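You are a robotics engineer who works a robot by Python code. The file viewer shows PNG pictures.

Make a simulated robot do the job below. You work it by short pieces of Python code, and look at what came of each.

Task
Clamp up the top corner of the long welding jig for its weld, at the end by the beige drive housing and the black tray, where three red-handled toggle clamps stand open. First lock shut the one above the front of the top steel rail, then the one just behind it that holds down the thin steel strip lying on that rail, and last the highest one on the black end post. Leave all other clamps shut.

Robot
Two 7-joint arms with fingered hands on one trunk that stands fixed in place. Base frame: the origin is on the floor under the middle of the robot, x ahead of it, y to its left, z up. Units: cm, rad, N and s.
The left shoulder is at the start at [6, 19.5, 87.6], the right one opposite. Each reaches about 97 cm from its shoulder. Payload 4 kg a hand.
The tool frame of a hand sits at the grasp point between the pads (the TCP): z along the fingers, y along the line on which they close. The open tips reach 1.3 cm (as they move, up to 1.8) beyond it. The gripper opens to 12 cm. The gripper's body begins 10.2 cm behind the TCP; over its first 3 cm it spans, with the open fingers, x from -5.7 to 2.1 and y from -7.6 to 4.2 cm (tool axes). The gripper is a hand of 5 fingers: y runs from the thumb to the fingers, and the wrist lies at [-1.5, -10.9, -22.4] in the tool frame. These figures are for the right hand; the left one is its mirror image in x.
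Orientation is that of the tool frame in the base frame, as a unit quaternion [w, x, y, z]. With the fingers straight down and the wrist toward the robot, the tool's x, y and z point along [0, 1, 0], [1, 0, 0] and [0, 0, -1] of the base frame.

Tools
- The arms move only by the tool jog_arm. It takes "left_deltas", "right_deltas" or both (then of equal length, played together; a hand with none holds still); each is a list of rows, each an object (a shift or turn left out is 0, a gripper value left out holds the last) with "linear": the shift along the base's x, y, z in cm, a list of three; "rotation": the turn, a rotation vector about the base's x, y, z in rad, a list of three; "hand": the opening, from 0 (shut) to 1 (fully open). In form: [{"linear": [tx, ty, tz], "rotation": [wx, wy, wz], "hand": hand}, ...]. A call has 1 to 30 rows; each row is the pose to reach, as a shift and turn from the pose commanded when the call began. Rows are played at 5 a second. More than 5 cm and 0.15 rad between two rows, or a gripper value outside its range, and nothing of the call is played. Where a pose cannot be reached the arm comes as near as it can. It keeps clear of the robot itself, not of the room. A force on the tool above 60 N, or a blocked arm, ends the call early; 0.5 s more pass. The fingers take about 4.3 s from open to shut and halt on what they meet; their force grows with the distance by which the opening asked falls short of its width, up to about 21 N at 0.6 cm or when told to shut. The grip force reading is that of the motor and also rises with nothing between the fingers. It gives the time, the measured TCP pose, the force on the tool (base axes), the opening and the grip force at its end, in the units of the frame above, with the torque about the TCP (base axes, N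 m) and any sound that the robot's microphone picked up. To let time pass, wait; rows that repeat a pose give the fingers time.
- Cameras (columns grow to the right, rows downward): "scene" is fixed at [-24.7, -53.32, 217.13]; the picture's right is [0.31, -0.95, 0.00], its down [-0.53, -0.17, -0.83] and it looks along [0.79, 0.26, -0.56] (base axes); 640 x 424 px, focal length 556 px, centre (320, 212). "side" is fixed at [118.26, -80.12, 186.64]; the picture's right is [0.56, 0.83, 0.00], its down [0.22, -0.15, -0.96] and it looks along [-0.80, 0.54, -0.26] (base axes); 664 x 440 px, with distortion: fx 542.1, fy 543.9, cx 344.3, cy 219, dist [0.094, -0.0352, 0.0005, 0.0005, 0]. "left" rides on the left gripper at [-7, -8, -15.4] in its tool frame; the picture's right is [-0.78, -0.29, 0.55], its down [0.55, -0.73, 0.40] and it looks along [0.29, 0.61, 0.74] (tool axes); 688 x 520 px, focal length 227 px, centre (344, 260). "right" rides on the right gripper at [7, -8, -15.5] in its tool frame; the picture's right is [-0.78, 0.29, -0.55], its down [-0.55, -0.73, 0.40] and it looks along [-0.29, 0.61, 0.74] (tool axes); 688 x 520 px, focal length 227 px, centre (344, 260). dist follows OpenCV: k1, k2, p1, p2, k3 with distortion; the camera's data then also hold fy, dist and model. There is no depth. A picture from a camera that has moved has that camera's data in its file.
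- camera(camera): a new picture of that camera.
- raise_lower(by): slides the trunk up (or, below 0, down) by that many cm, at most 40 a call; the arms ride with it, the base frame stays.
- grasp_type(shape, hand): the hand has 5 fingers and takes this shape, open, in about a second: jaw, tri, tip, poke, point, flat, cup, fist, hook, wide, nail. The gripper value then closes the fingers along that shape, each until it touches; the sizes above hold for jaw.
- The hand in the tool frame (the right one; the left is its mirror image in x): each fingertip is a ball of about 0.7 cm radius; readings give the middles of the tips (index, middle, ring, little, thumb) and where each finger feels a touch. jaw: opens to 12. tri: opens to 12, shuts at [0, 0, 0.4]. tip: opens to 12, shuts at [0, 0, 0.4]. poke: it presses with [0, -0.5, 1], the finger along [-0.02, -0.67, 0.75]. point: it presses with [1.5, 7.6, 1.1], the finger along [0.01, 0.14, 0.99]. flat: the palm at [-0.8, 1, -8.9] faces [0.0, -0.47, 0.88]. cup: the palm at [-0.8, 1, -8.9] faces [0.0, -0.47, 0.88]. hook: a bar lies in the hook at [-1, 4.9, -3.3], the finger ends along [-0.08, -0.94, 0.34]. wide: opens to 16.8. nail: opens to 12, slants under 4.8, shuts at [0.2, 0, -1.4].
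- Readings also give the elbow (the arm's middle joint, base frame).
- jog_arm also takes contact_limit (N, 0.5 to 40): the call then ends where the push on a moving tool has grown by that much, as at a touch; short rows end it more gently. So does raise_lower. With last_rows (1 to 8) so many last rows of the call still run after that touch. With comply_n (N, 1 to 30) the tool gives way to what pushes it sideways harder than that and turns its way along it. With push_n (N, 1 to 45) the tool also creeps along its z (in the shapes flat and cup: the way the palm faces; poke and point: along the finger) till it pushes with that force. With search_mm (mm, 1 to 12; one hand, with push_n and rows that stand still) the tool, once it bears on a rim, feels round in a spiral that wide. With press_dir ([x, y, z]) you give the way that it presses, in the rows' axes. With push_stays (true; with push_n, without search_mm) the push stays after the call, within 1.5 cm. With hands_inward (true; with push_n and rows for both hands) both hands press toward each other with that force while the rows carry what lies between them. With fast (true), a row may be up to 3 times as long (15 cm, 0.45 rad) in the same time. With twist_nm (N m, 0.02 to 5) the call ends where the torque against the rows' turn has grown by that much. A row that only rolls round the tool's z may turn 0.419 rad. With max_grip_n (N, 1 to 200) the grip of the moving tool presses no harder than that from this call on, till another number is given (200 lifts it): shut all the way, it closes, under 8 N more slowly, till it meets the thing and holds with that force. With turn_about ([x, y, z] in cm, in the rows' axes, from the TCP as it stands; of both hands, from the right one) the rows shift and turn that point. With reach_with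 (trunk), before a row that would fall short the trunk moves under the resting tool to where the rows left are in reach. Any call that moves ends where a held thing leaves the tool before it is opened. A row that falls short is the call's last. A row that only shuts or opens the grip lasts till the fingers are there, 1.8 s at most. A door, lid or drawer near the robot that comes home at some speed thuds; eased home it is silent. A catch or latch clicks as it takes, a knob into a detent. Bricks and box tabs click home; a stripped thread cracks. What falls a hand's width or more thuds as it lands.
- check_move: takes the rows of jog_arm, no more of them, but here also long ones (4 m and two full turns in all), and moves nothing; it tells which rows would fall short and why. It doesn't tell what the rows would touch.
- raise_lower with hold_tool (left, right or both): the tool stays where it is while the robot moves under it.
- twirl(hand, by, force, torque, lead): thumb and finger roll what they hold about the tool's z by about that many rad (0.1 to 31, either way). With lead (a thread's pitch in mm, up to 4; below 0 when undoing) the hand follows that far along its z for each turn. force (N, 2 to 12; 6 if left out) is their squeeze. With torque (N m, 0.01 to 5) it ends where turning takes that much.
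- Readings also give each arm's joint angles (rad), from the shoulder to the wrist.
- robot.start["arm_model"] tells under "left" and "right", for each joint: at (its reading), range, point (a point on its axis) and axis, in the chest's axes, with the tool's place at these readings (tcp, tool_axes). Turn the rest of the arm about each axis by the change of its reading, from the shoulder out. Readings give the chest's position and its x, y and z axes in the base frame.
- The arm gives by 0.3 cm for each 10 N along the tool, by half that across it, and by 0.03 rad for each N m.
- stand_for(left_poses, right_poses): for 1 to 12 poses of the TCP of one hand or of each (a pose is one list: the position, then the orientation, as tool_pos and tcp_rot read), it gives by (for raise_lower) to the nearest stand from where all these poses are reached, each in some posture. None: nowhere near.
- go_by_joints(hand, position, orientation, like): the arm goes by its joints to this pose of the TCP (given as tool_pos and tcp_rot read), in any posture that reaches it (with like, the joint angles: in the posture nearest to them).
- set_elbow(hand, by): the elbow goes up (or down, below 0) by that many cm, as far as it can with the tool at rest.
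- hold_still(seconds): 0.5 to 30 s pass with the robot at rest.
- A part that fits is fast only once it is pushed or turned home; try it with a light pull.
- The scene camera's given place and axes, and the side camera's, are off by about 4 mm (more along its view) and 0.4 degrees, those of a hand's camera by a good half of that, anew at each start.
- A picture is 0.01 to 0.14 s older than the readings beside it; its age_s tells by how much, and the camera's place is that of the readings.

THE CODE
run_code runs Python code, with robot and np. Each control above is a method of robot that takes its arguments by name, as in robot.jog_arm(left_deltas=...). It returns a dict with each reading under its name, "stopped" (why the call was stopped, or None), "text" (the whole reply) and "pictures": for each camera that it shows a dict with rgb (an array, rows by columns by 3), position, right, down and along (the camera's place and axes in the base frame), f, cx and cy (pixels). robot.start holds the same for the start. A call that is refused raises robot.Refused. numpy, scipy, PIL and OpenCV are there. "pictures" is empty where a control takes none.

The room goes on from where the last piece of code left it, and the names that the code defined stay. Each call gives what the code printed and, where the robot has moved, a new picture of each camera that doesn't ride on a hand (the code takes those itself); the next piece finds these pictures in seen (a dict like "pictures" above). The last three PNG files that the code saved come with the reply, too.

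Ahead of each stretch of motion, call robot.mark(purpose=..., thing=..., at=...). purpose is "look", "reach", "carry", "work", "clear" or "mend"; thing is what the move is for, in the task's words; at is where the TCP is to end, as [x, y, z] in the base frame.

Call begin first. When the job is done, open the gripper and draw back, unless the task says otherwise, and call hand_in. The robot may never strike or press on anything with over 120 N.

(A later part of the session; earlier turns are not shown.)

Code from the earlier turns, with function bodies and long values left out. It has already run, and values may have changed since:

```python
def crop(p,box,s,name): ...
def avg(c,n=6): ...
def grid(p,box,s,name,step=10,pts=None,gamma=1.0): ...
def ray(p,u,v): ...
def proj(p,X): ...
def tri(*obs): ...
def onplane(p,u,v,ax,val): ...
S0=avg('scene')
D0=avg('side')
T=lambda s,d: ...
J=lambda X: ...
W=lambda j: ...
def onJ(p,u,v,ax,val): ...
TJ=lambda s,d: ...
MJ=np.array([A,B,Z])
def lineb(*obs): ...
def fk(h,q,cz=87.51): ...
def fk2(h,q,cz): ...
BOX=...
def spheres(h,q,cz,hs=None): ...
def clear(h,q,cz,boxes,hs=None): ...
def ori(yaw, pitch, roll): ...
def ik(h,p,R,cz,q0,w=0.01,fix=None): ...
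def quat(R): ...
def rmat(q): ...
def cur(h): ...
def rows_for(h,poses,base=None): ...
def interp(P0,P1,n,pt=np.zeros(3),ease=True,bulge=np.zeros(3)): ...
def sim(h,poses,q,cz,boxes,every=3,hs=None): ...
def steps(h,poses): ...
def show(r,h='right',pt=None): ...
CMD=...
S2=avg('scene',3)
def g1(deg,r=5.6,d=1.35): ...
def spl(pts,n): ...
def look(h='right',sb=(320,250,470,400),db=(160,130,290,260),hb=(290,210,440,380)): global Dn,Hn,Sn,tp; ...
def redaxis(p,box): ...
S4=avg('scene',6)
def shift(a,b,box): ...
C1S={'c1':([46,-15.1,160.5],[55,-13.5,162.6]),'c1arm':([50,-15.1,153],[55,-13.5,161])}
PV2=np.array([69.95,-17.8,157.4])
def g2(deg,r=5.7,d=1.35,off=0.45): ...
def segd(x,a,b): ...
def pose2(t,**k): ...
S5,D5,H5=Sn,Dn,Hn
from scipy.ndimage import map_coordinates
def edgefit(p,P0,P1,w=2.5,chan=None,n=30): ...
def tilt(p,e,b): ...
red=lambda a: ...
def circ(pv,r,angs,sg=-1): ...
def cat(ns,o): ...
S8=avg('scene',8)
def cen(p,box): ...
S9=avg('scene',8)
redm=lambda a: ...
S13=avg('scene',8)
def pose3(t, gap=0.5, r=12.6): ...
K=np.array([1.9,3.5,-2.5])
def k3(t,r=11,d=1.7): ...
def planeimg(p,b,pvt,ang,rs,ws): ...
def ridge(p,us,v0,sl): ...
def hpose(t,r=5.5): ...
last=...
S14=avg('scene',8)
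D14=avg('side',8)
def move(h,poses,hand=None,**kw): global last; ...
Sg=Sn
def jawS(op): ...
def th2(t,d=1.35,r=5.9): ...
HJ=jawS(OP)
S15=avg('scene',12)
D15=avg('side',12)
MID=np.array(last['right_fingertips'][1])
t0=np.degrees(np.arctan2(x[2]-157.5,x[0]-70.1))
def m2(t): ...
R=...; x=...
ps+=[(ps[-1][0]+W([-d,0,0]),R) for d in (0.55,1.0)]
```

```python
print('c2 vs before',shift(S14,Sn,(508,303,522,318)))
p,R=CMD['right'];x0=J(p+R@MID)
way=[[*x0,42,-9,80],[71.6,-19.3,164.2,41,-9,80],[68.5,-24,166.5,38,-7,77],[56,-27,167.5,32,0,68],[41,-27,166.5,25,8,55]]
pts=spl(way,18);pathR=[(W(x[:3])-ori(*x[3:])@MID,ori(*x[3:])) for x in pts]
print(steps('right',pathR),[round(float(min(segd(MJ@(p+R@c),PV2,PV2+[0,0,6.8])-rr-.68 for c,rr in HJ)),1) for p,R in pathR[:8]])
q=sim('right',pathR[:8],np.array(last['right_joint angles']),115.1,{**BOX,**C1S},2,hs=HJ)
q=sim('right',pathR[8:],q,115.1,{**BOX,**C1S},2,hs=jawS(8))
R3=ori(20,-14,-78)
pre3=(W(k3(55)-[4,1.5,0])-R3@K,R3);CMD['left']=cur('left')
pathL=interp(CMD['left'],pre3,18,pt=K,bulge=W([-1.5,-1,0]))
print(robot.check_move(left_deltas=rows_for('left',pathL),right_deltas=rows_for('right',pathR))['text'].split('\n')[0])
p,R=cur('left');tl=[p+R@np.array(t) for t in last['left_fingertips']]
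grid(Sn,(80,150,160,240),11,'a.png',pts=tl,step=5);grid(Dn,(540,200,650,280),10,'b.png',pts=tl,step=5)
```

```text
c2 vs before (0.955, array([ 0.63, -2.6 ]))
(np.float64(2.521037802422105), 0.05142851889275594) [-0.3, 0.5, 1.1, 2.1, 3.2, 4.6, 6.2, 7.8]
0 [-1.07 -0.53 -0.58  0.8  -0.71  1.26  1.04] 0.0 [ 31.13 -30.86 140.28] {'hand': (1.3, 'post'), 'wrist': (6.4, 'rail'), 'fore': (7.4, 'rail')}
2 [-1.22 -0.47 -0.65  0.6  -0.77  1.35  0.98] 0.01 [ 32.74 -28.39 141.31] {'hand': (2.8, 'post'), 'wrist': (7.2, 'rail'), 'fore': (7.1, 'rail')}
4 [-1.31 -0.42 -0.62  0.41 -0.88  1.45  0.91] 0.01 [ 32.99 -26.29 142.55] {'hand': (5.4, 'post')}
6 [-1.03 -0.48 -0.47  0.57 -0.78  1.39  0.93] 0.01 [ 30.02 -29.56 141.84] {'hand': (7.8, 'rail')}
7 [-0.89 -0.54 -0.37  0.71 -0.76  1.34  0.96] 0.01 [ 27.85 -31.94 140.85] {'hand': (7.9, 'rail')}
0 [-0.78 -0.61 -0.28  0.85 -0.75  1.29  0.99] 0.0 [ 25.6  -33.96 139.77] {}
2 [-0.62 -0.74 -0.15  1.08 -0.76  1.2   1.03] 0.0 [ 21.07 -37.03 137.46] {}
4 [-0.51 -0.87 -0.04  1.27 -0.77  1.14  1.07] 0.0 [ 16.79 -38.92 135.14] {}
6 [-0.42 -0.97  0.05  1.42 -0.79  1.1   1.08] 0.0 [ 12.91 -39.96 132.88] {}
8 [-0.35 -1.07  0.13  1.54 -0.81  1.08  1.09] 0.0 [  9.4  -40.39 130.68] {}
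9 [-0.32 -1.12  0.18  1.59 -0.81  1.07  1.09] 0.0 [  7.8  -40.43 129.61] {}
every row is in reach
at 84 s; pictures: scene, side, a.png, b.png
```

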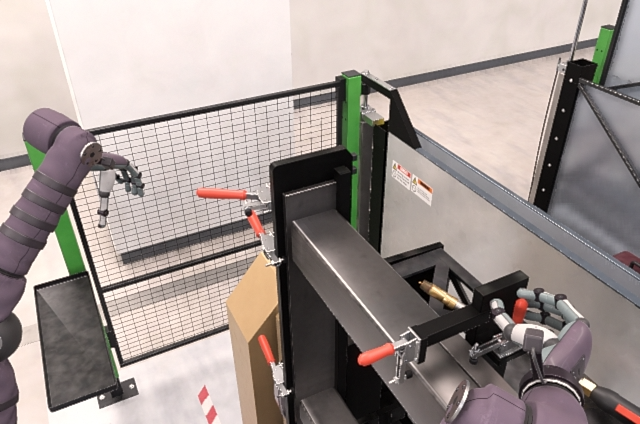

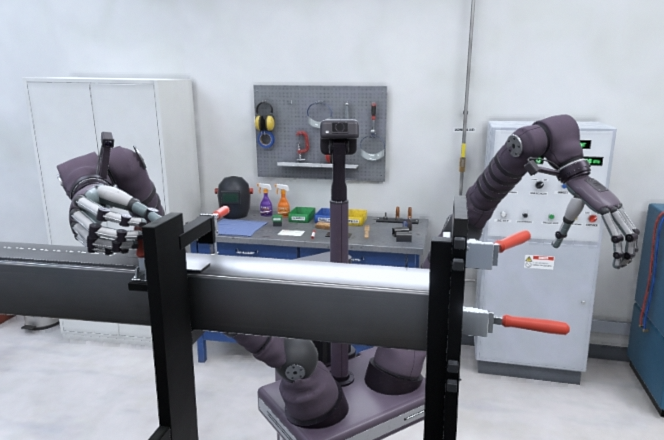

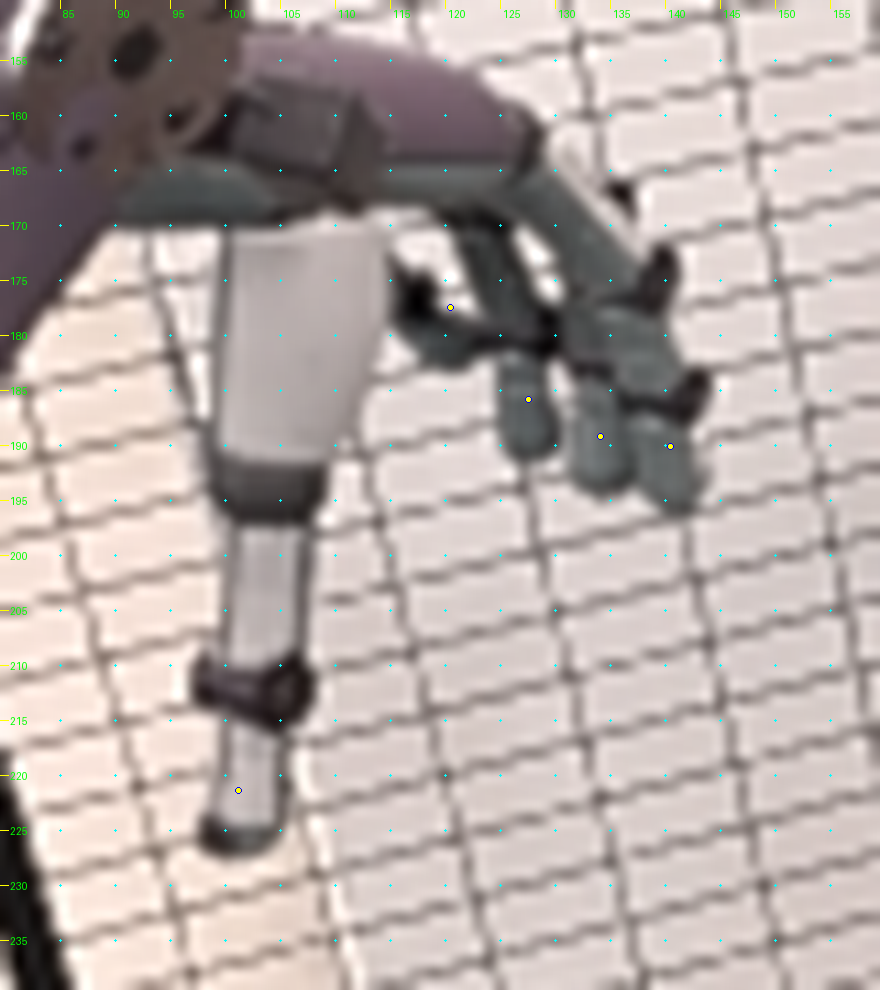

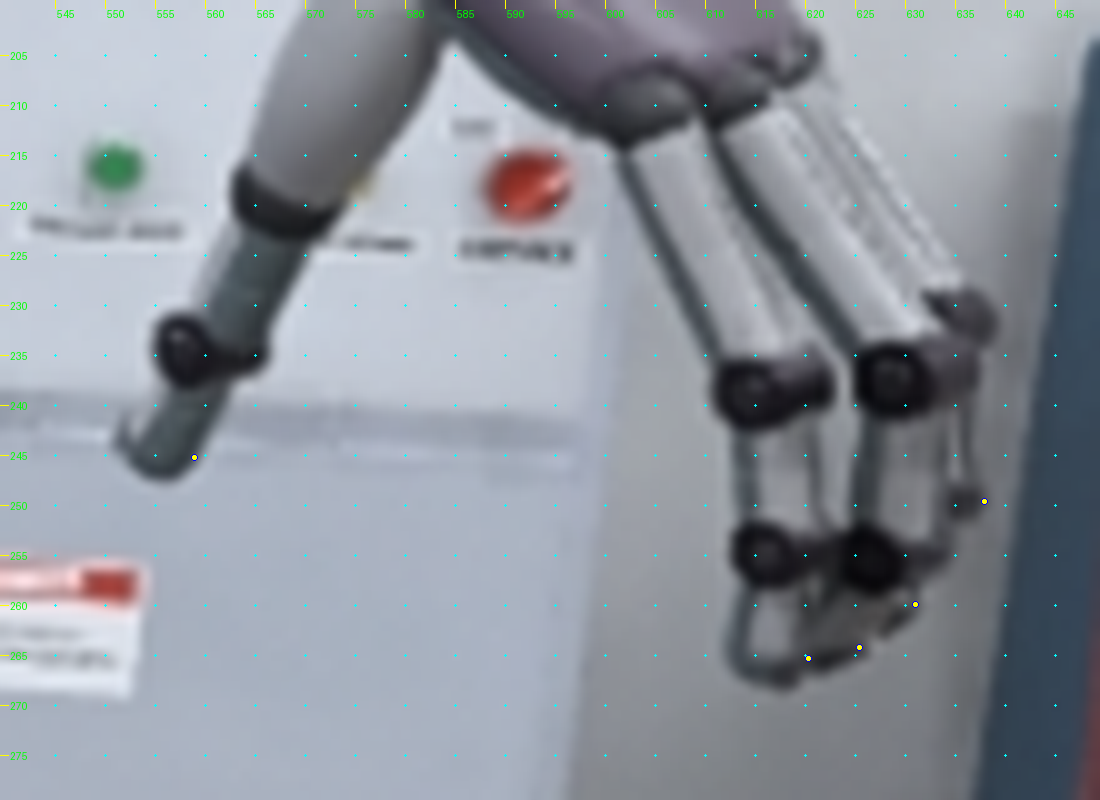

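```python
off=(J(tl[4])-TJ((101.5,224),(555.5,244.3))[0]+J(tl[0])-TJ((140.5,193.3),(616.3,264.8))[0])/2;print('offset',off)
PV3=np.array([52.45,33.0,158.0])+off
way=[[*x0,42,-9,80],[71.5,-19.3,163.8,41,-8.5,80],[68,-23.5,165.2,36,-5,77],[56,-26.5,166.5,31,1,68],[41,-27,166,25,8,55]]
pts=spl(way,18);pathR=[(W(x[:3])-ori(*x[3:])@MID,ori(*x[3:])) for x in pts]
pre3=(W(k3(55)-[4,1.5,0])-R3@K,R3)
pathL=interp(CMD['left'],pre3,18,pt=K,bulge=W([-1.5,-1,0]))
robot.mark(purpose='reach',thing='red handle of the highest toggle clamp on the black end post',at=[float(x) for x in W(k3(55))-R3@K])
last=robot.grasp_type(shape='fist',hand='left')
rr_=rows_for('right',pathR);rr_[-1]['hand']=1.0
last=robot.jog_arm(left_deltas=rows_for('left',pathL),right_deltas=rr_)
CMD={'left':cur('left'),'right':cur('right')}
show(last,'left');show(last,'right')
look('left',sb=(90,120,290,280),db=(450,160,600,340),hb=(150,60,600,420))
print('c2 vs before',shift(S14,Sn,(505,292,532,332)),'c1',shift(S15,Sn,(354,338,404,368)))
```

```text
offset [0.18 0.74 0.09]
stopped None F(jig) [0.08 1.2  0.8 ] chest 115.14
tips(jig) [[33.72, 34.03, 161.63], [33.29, 33.78, 160.39], [32.17, 33.98, 159.32], [31.44, 34.25, 158.13], [39.78, 36.02, 162.13]]
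clock: 91.0
left_tool_pos: [51.48, -4.84, 159.2]
left_tcp_rot: [0.502, 0.428, 0.688, -0.302]
left_ft_force: [0.9, 0.8, 0.8]
left_torque: [0.01, -0.01, -0.03]
left_opening: 0.02
left_finger_force: 0.0
left_shape: fist
left_fingertips: [[-0.3, -0.72, -6.87], [0.97, -1.11, -6.79], [2.34, -1.3, -7.53], [3.71, -1.29, -7.89], [-2.33, 3.1, -2.16]]
left_joint angles: [-0.447, -0.082, 0.408, 1.682, -0.918, 0.616, 2.084]
left_elbow: [5.76, 30.45, 149.02]
left joints allow a turn about the tool's z of: [0.349, -1.571]
right joints allow a turn about the tool's z of: [1.396, -2.269]
stopped None F(jig) [-0.56  0.15  0.5 ] chest 115.14
tips(jig) [[43.87, -27.86, 169.96], [44.44, -28.69, 168.58], [44.86, -29.85, 167.49], [44.49, -32.07, 166.66], [33.79, -23.47, 162.32]]
clock: 91.0
right_tool_pos: [9.25, -45.8, 165.97]
right_tcp_rot: [0.123, 0.724, 0.299, 0.609]
right_ft_force: [-0.3, 0.5, 0.5]
right_torque: [0.02, 0.01, 0.0]
right_opening: 11.97
right_finger_force: 0.0
right_shape: jaw
right_fingertips: [[0.6, 6.68, 0.51], [-1.11, 6.66, 0.47], [-2.69, 6.81, 0.01], [-4.27, 6.89, -1.78], [0.04, -6.7, 0.23]]
right_joint angles: [-0.305, -1.136, 0.168, 1.611, -0.785, 1.051, 1.075]
right_elbow: [-23.14, -33.58, 129.32]
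left joints allow a turn about the tool's z of: [0.349, -1.571]
right joints allow a turn about the tool's z of: [1.396, -2.269]
c2 vs before (1.0, array([0., 0.])) c1 (0.991, array([0.05, 0.09]))
at 91 s; pictures: scene, side, a.png, b.png, c.png
```

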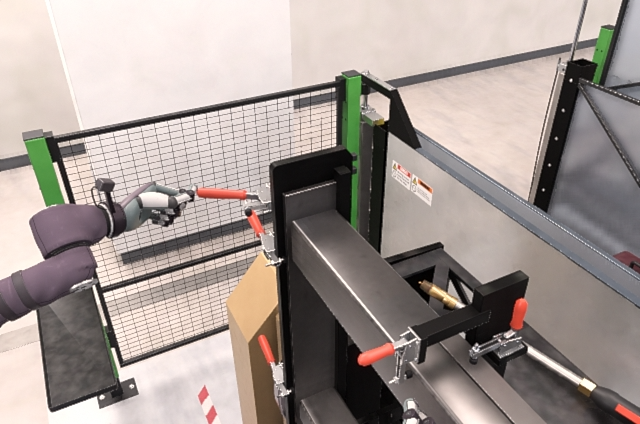

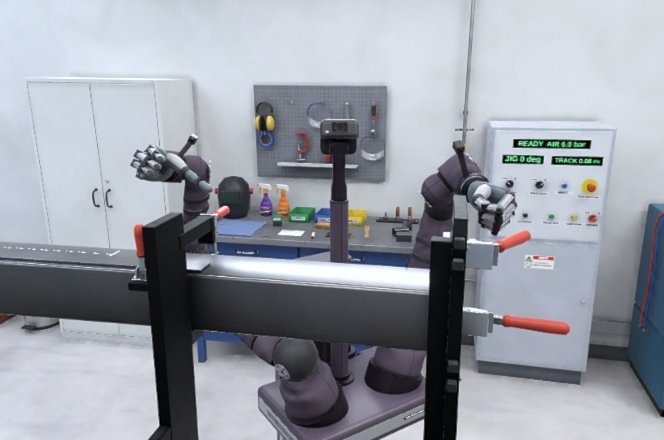

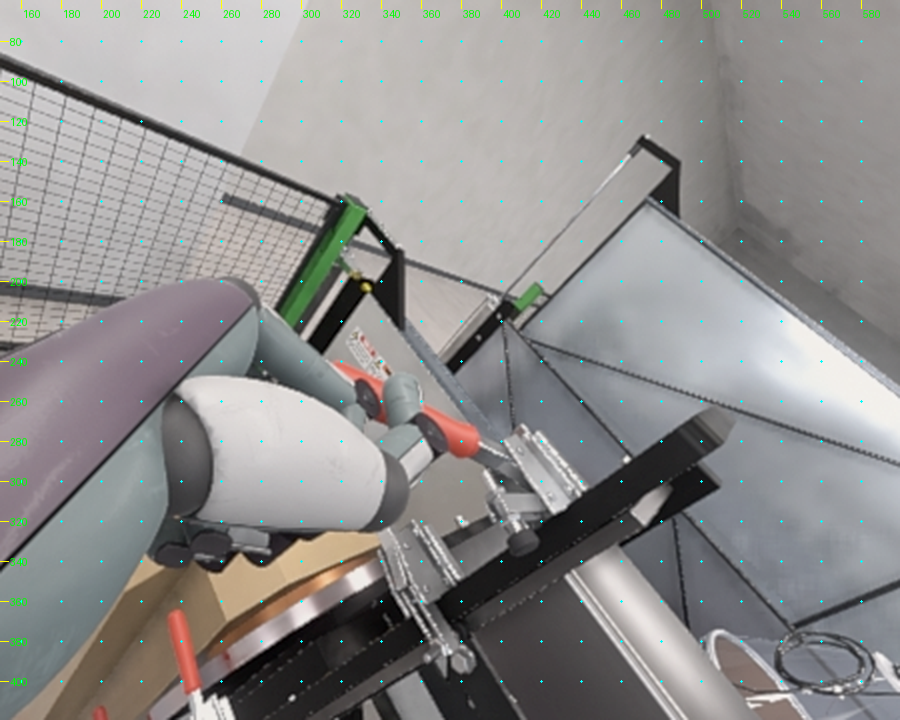

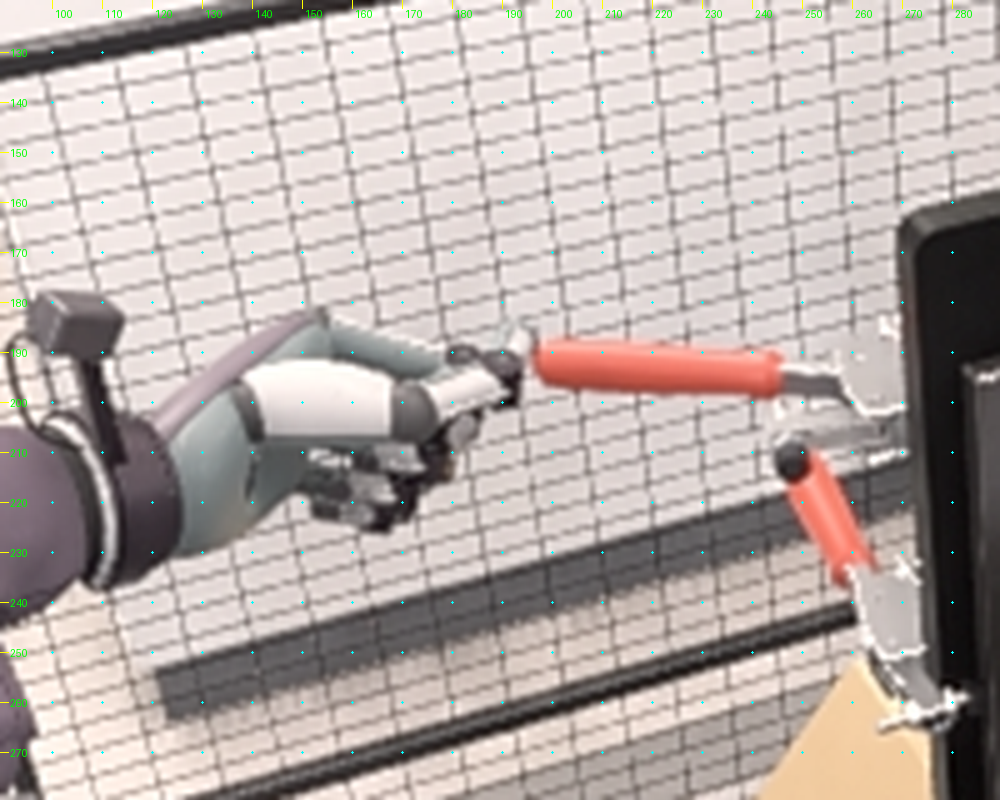

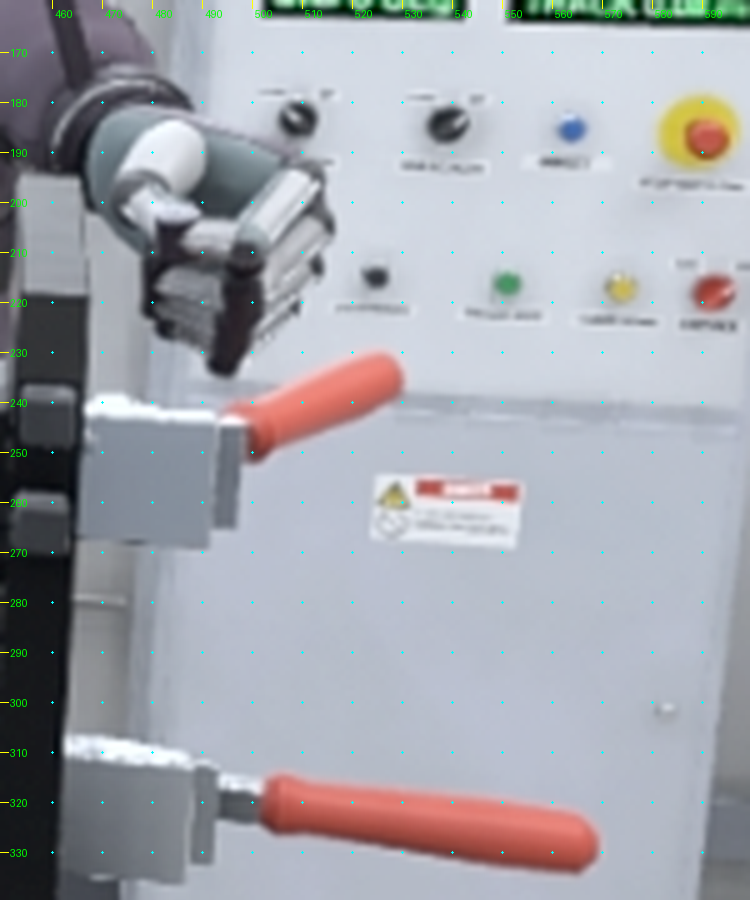

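```python
p,R=cur('left');x=R.T@(W(TJ((182.5,191),(499.5,210.5))[0]+off)-p);print('index PIP in tool',x)
K=np.array([1.6,np.clip(x[1]+0.2,2,3.6),-2.4])
robot.mark(purpose='work',thing='highest toggle clamp on the black end post: push its handle shut',at=[float(v) for v in W(k3(-6))-R3@K])
xs=[J(p+R@K)*(1-s)+k3(56,r=11.2)*s for s in (.3,.67,1)]+[k3(t,r=11.2) for t in np.linspace(49,14,6)]
move('left',[(W(x)-R3@K,R3) for x in xs])
if not last['stopped'] and np.linalg.norm(last['left_ft_force'])<10:
    move('left',[(W(k3(t,r=11.2))-R3@K,R3) for t in np.linspace(11.5,-8.5,9)],contact_limit=28)
look('left',sb=(160,120,320,290),db=(450,190,600,345),hb=(200,160,520,440))
```

```text
index PIP in tool [-1.15  3.03 -3.81]
stopped None F(jig) [-0.14 -0.14 -0.5 ] chest 115.13
tips(jig) [[43.68, 41.72, 161.3], [43.15, 41.66, 160.11], [42.12, 41.68, 158.99], [41.4, 41.96, 157.81], [49.74, 43.69, 161.8]]
clock: 93.8
left_tool_pos: [63.96, -6.36, 158.85]
left_tcp_rot: [0.501, 0.43, 0.688, -0.301]
left_ft_force: [-0.2, 0.0, -0.5]
left_torque: [0.0, 0.02, 0.01]
left_opening: 0.02
left_finger_force: 0.1
left_shape: fist
left_fingertips: [[-0.3, -0.72, -6.87], [0.98, -0.97, -6.95], [2.34, -1.3, -7.53], [3.71, -1.29, -7.89], [-2.33, 3.1, -2.16]]
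left_joint angles: [-0.407, 0.232, 0.384, 1.346, -0.918, 0.588, 1.937]
left_elbow: [15.83, 25.79, 148.61]
left joints allow a turn about the tool's z of: [0.349, -0.698]
cmd-meas [-0.14 -0.15 -0.04]
stopped None F(jig) [-0.92  0.08  0.2 ] chest 115.14
tips(jig) [[47.74, 42.36, 161.31], [47.27, 42.32, 160.06], [46.25, 42.48, 158.88], [45.52, 42.76, 157.69], [53.86, 44.5, 161.69]]
clock: 96.1
left_tool_pos: [67.47, -8.68, 158.74]
left_tcp_rot: [0.502, 0.43, 0.688, -0.3]
left_ft_force: [-0.6, 0.7, 0.2]
left_torque: [0.02, 0.01, 0.03]
left_opening: 0.02
left_finger_force: 0.0
left_shape: fist
left_fingertips: [[-0.42, -0.89, -6.92], [0.9, -1.1, -6.94], [2.34, -1.3, -7.53], [3.71, -1.29, -7.89], [-2.33, 3.1, -2.16]]
left_touch: [-, [1.1, 2.59, -2.71], -, -, -]
left_joint angles: [-0.438, 0.37, 0.387, 1.18, -0.948, 0.623, 1.909]
left_elbow: [19.82, 22.5, 147.74]
left joints allow a turn about the tool's z of: [0.524, -0.524]
cmd-meas [ 0.06 -0.09  0.07]
at 96 s; pictures: scene, side, a.png, b.png, c.png
```

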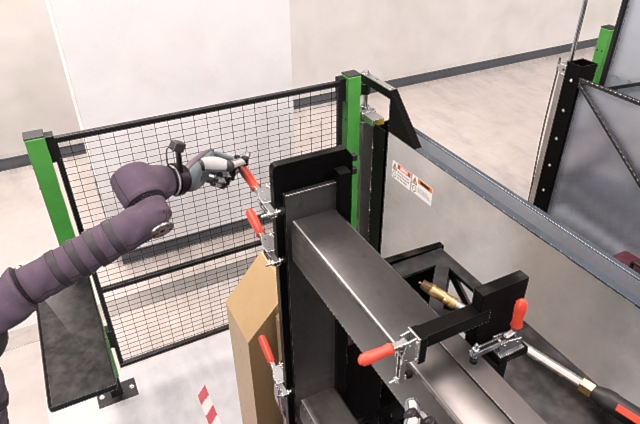

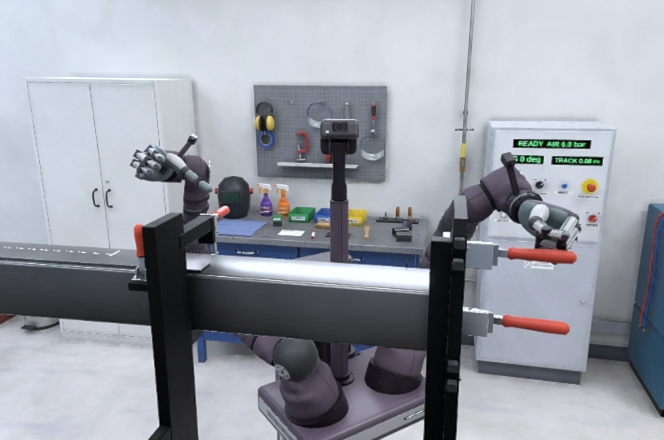

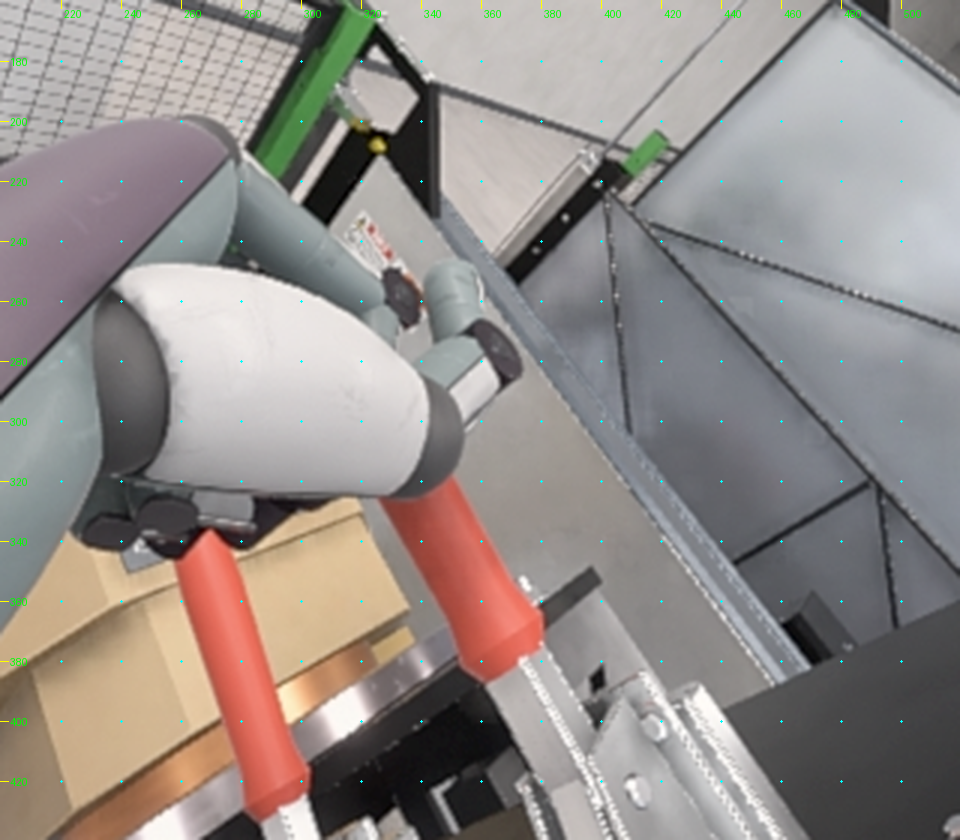

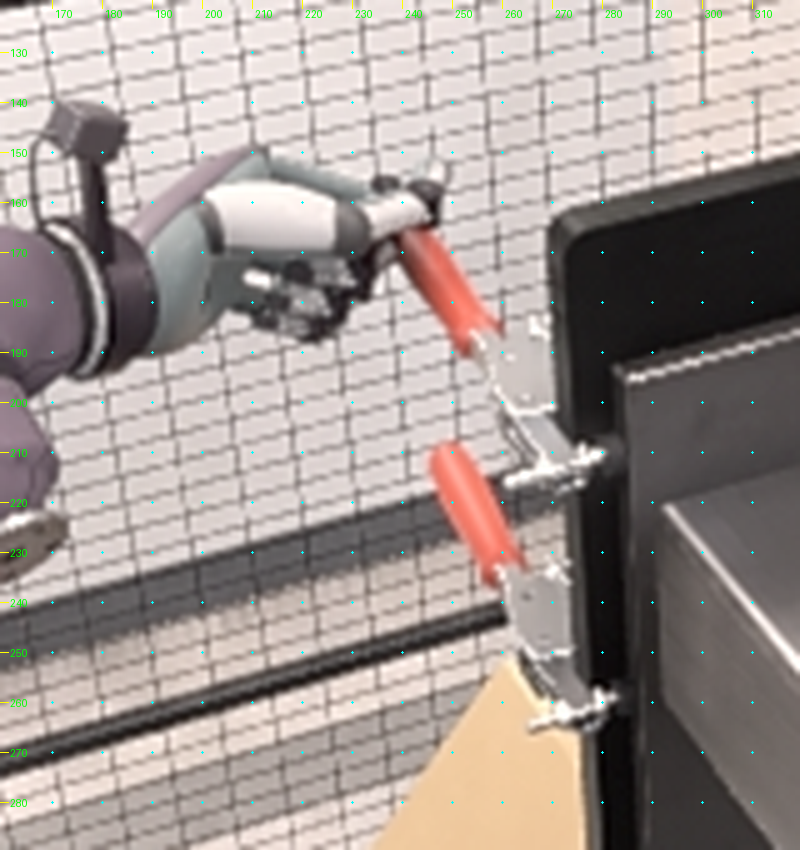

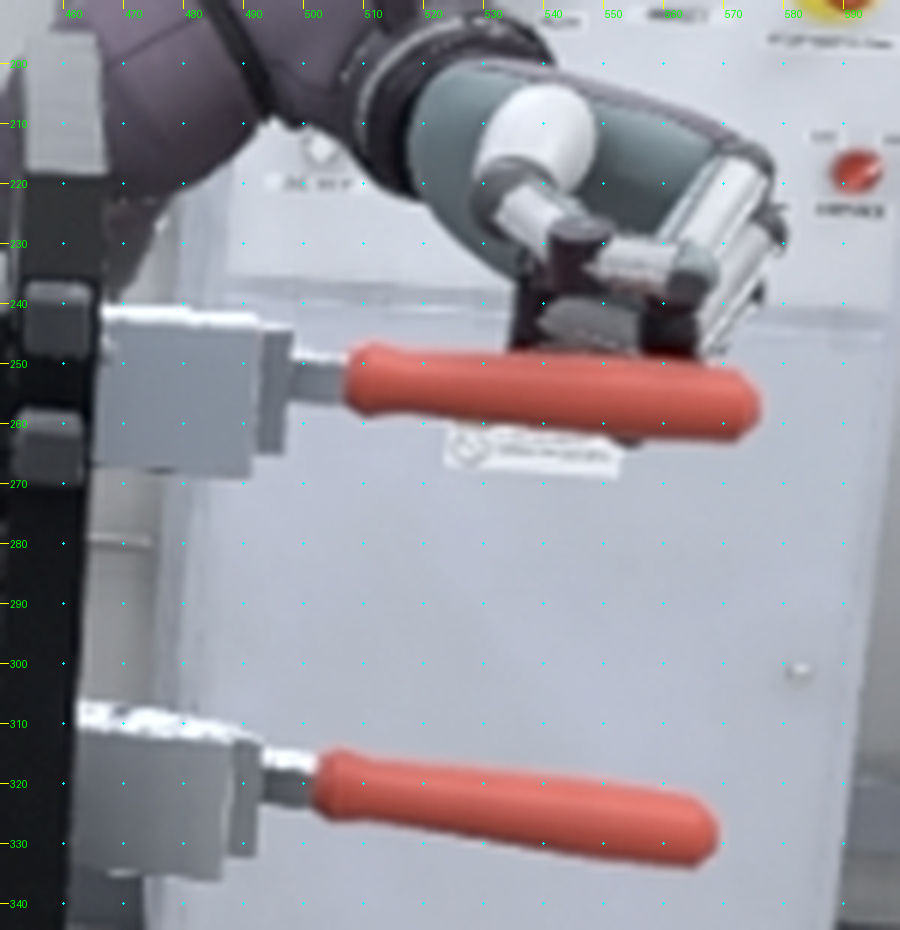

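```python
def hang(im,z):
    rs=np.linspace(5,10,12);ws=np.linspace(-2.5,2.5,201)
    X=np.array([52.45,33.0,z])+rs[:,None,None]*np.array([0,1,0])+ws[None,:,None]*np.array([1,0,0])
    d=X@MJ-im['position'];c=np.stack([d@im['right'],d@im['down'],d@im['along']],-1)
    a=(im['rgb']/255.)**2.2;g=map_coordinates((a[...,0]-1.3*a[...,1])/(a[...,0]+.05),[im['f']*c[...,1]/c[...,2]+im['cy'],im['f']*c[...,0]/c[...,2]+im['cx']],order=1)
    m=np.clip(g/.4,0,1);cc=(m*ws).sum(1)/m.sum(1);k=np.polyfit(rs,cc,1);return round(np.degrees(k[0]),1),round(np.degrees(cc.mean()/rs.mean()),1)
print('top',hang(Sn,158.0),'ref',hang(Sn,146.0))
p,R=CMD['left']
move('left',[(p+W([0.48*k,-0.03*k,0]),R) for k in range(1,7)],contact_limit=24)
look('left',sb=(160,120,320,290),db=(450,190,600,345),hb=(220,260,520,520))
print('top',hang(Sn,158.0),'ref',hang(Sn,146.0))
```

```text
top (np.float64(3.6), np.float64(1.5)) ref (np.float64(5.4), np.float64(6.1))
stopped None F(jig) [-7.13  1.11  5.1 ] chest 115.18
tips(jig) [[49.27, 42.62, 162.06], [48.91, 42.4, 160.83], [47.69, 42.51, 159.77], [47.03, 42.82, 158.57], [55.34, 44.74, 162.56]]
clock: 97.9
left_tool_pos: [68.75, -9.58, 159.6]
left_tcp_rot: [0.505, 0.423, 0.693, -0.293]
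left_ft_force: [-4.3, 5.8, 5.1]
left_torque: [0.27, 0.03, 0.08]
left_opening: 0.02
left_finger_force: 0.2
left_shape: fist
left_fingertips: [[-0.29, -0.74, -6.92], [0.96, -1.08, -6.79], [2.34, -1.36, -7.59], [3.71, -1.29, -7.89], [-2.33, 3.1, -2.16]]
left_touch: [-, [1.49, 2.06, -3.24], -, -, -]
left_joint angles: [-0.482, 0.459, 0.384, 1.052, -0.984, 0.681, 1.902]
left_elbow: [21.71, 20.41, 146.82]
left joints allow a turn about the tool's z of: [1.92, -0.349]
heard: click
cmd-meas [ 1.4  -0.53 -0.79]
top (np.float64(4.2), np.float64(4.8)) ref (np.float64(5.5), np.float64(6.1))
at 98 s; pictures: scene, side, a.png, b.png, c.png
```

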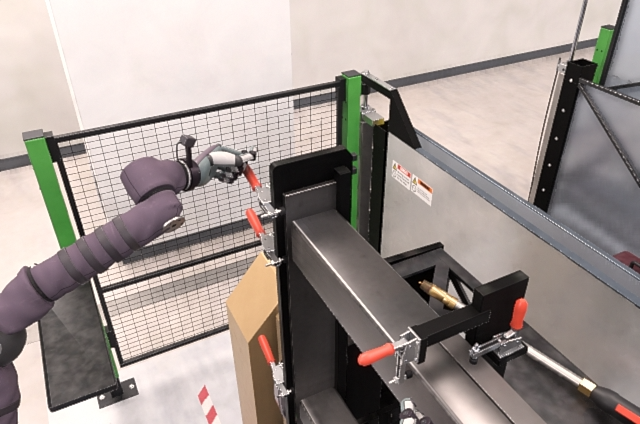

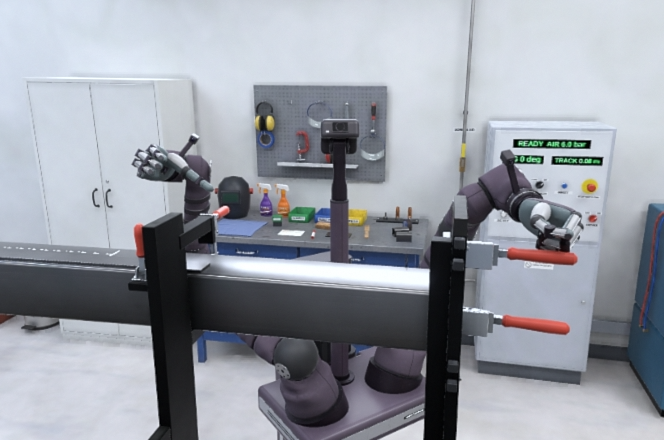

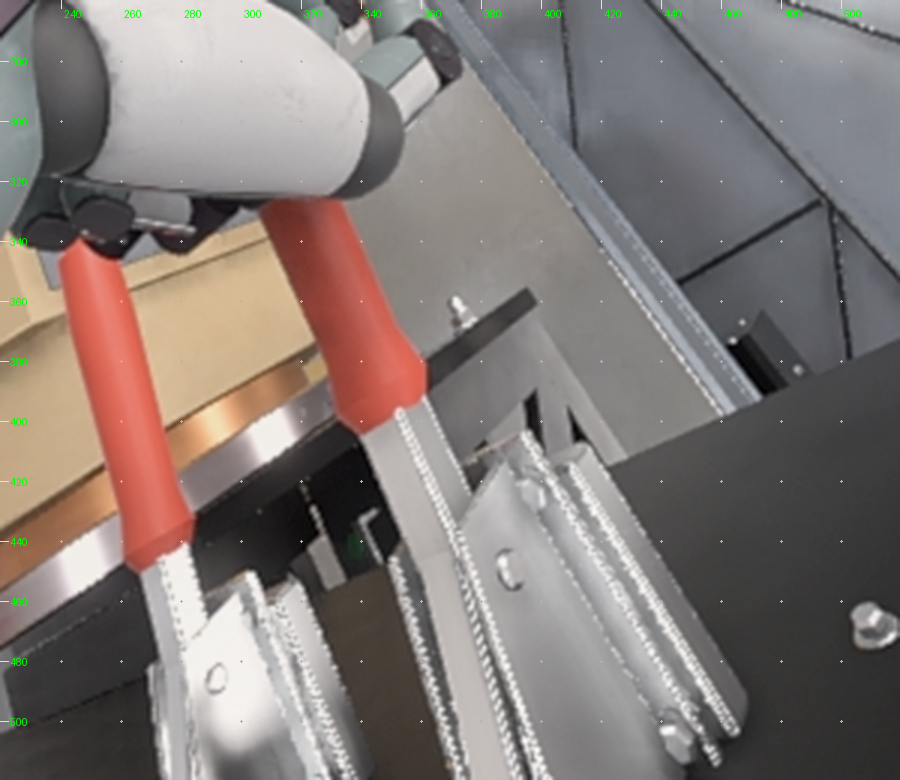

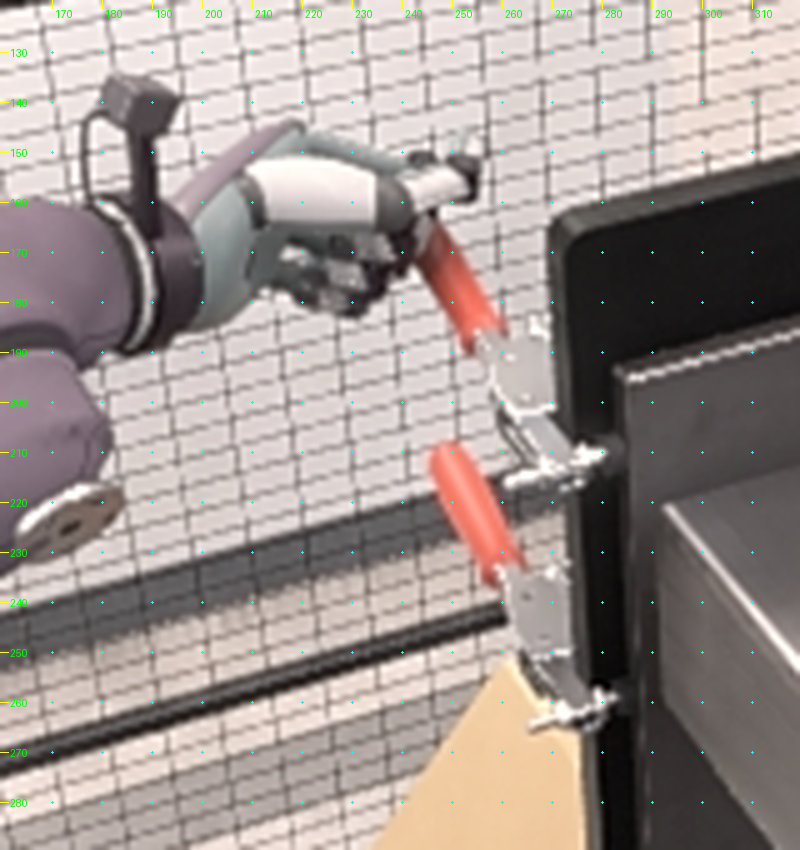

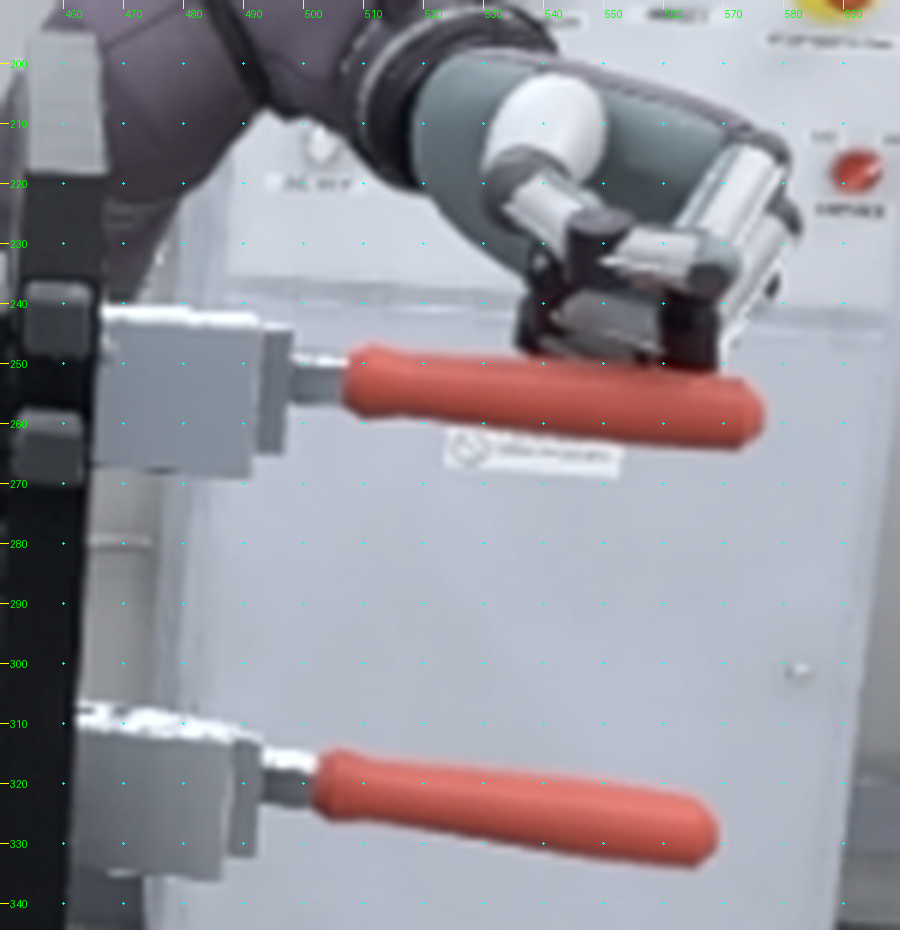

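```python
p,R=CMD['left'];Pe=(p+W([-17,1,1]),R)
robot.mark(purpose='clear',thing='highest toggle clamp on the black end post',at=[float(v) for v in Pe[0]])
move('left',interp((p,R),Pe,8,bulge=W([0,0.5,0.7])))
if not last['stopped']:
    last=robot.grasp_type(shape='jaw',hand='left');show(last,'left')
SF=avg('scene',8);DF=avg('side',8)
print('top',hang(SF,158.0),'ref',hang(SF,146.0))
print('top tri',TJ((256.8,187.5),(511,253)),TJ((243.5,165),(570,258.5)),'ref tri',TJ((260,234.7),(506,320.3)),TJ((249.3,211.5),(563,328)))
print('c2',shift(S14,SF,(505,292,532,332)),'c1',shift(S15,SF,(354,338,404,368)),'lower clamp',shift(D0,DF,(470,305,545,335)),'strip',shift(D0,DF,(188,260,212,276)))
grid(SF,(200,140,560,424),3,'a.png',step=500,gamma=.85);grid(DF,(100,150,664,400),2,'b.png',step=700,gamma=.85);grid(SF,(225,150,305,280),8,'c.png',gamma=.8)
```

```text
stopped None F(jig) [-0.99 -0.56 -0.3 ] chest 115.08
tips(jig) [[33.65, 43.26, 162.56], [33.16, 43.15, 161.14], [32.13, 43.22, 160.02], [31.35, 43.52, 158.94], [39.69, 45.26, 162.94]]
clock: 100.8
left_tool_pos: [57.91, 1.81, 159.99]
left_tcp_rot: [0.502, 0.43, 0.688, -0.301]
left_ft_force: [-1.1, 0.3, -0.3]
left_torque: [-0.02, 0.03, -0.01]
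left_opening: 0.02
left_finger_force: 0.0
left_shape: fist
left_fingertips: [[-0.43, -0.74, -6.89], [1.05, -1.02, -6.85], [2.42, -1.31, -7.44], [3.71, -1.29, -7.89], [-2.33, 3.1, -2.16]]
left_joint angles: [-0.304, -0.012, 0.384, 1.487, -0.634, 0.588, 1.709]
left_elbow: [8.5, 29.16, 149.11]
left joints allow a turn about the tool's z of: [0.349, -1.047]
cmd-meas [ 0.12 -0.02 -0.18]
stopped None F(jig) [1.   1.41 0.1 ] chest 115.08
tips(jig) [[42.57, 47.64, 160.45], [42.06, 47.85, 158.92], [41.09, 47.46, 157.51], [39.36, 48.11, 156.23], [38.26, 35.79, 160.12]]
clock: 101.7
left_tool_pos: [57.92, 1.79, 159.99]
left_tcp_rot: [0.502, 0.43, 0.688, -0.301]
left_ft_force: [1.7, 0.3, 0.1]
left_torque: [0.03, 0.02, 0.0]
left_opening: 10.98
left_finger_force: 0.0
left_shape: jaw
left_fingertips: [[-0.53, 6.23, 0.48], [1.1, 6.24, 0.44], [2.67, 5.54, 0.13], [4.47, 5.58, -1.22], [-0.34, -6.38, 0.25]]
left_joint angles: [-0.304, -0.012, 0.384, 1.487, -0.634, 0.588, 1.709]
left_elbow: [8.5, 29.16, 149.11]
top (np.float64(6.1), np.float64(4.8)) ref (np.float64(5.5), np.float64(6.1))
top tri (array([ 52.71,  36.53, 157.91]), 0.17) (array([ 53.39,  45.43, 158.15]), 0.2) ref tri (array([ 52.61,  36.56, 146.02]), 0.2) (array([ 53.7 ,  45.33, 146.24]), 0.0)
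c2 (1.0, array([0., 0.])) c1 (0.991, array([0.06, 0.07])) lower clamp (0.873, array([-0.24, -0.14])) strip (0.994, array([ 0.11, -0.01]))
at 102 s; pictures: scene, side, a.png, b.png, c.png
```

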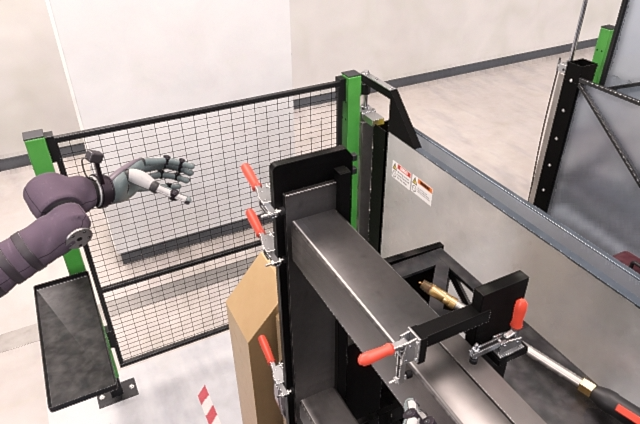

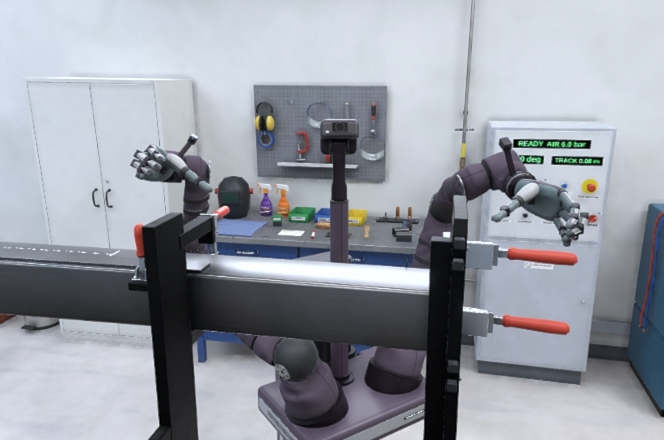

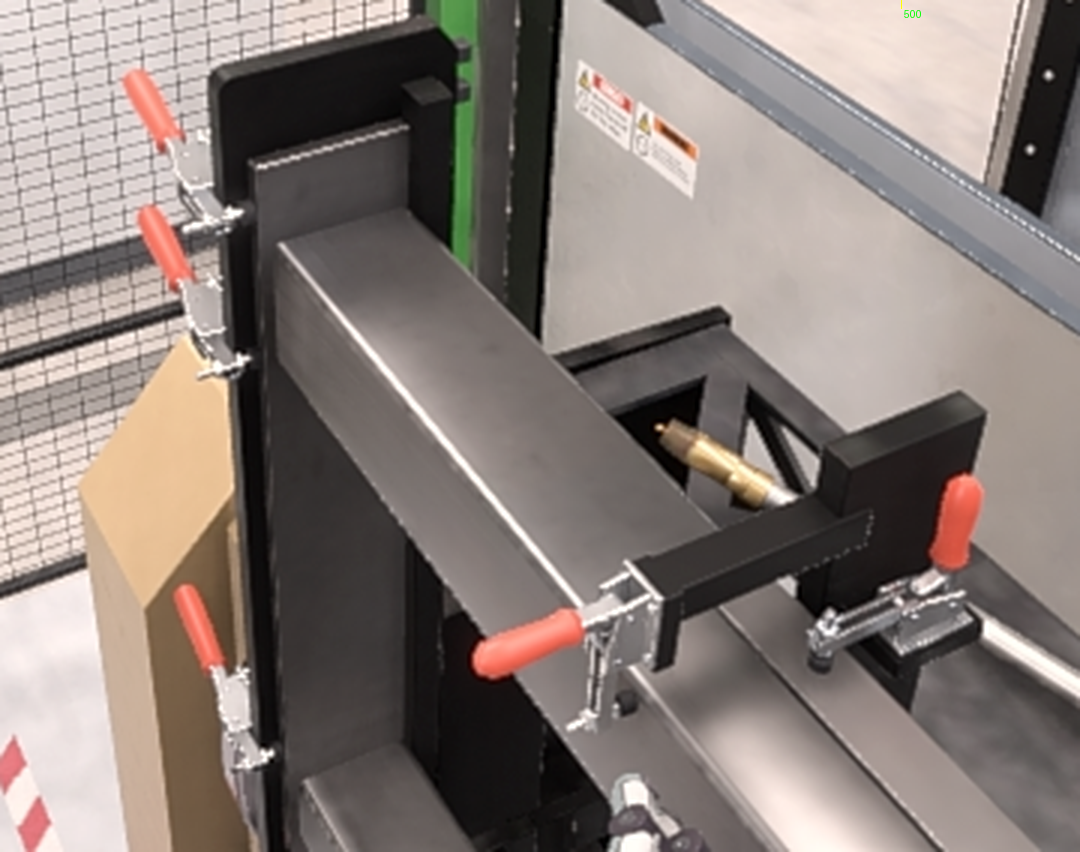

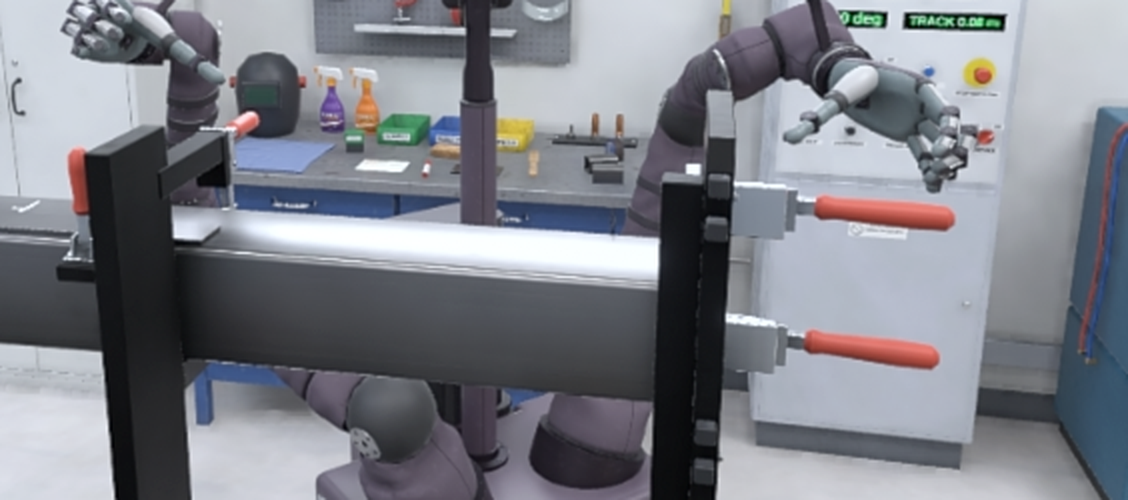

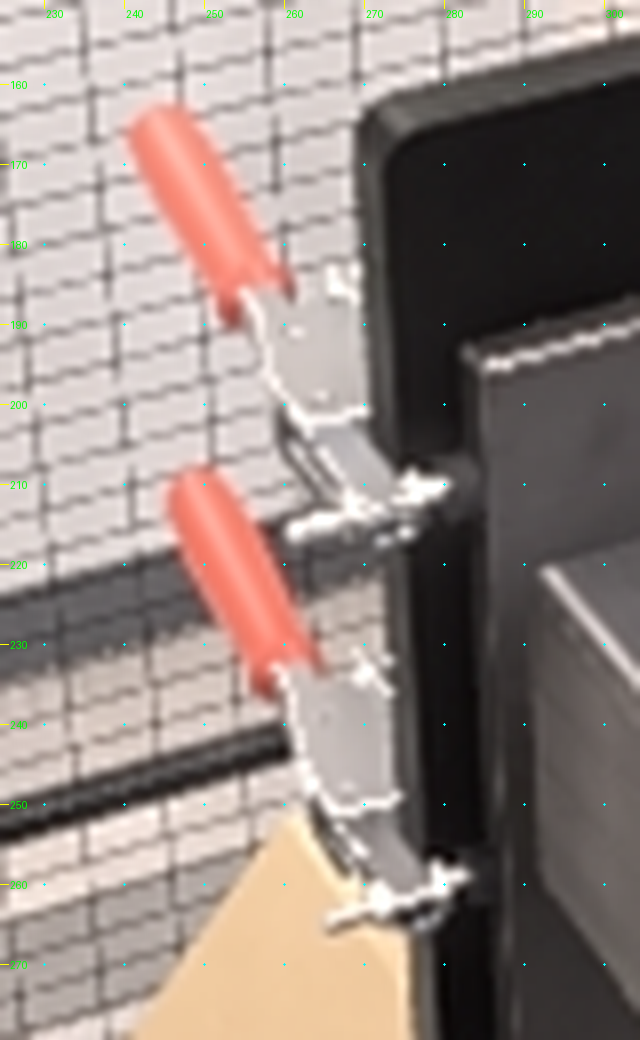

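Request:
hand_in()

```text
Handed in.
```

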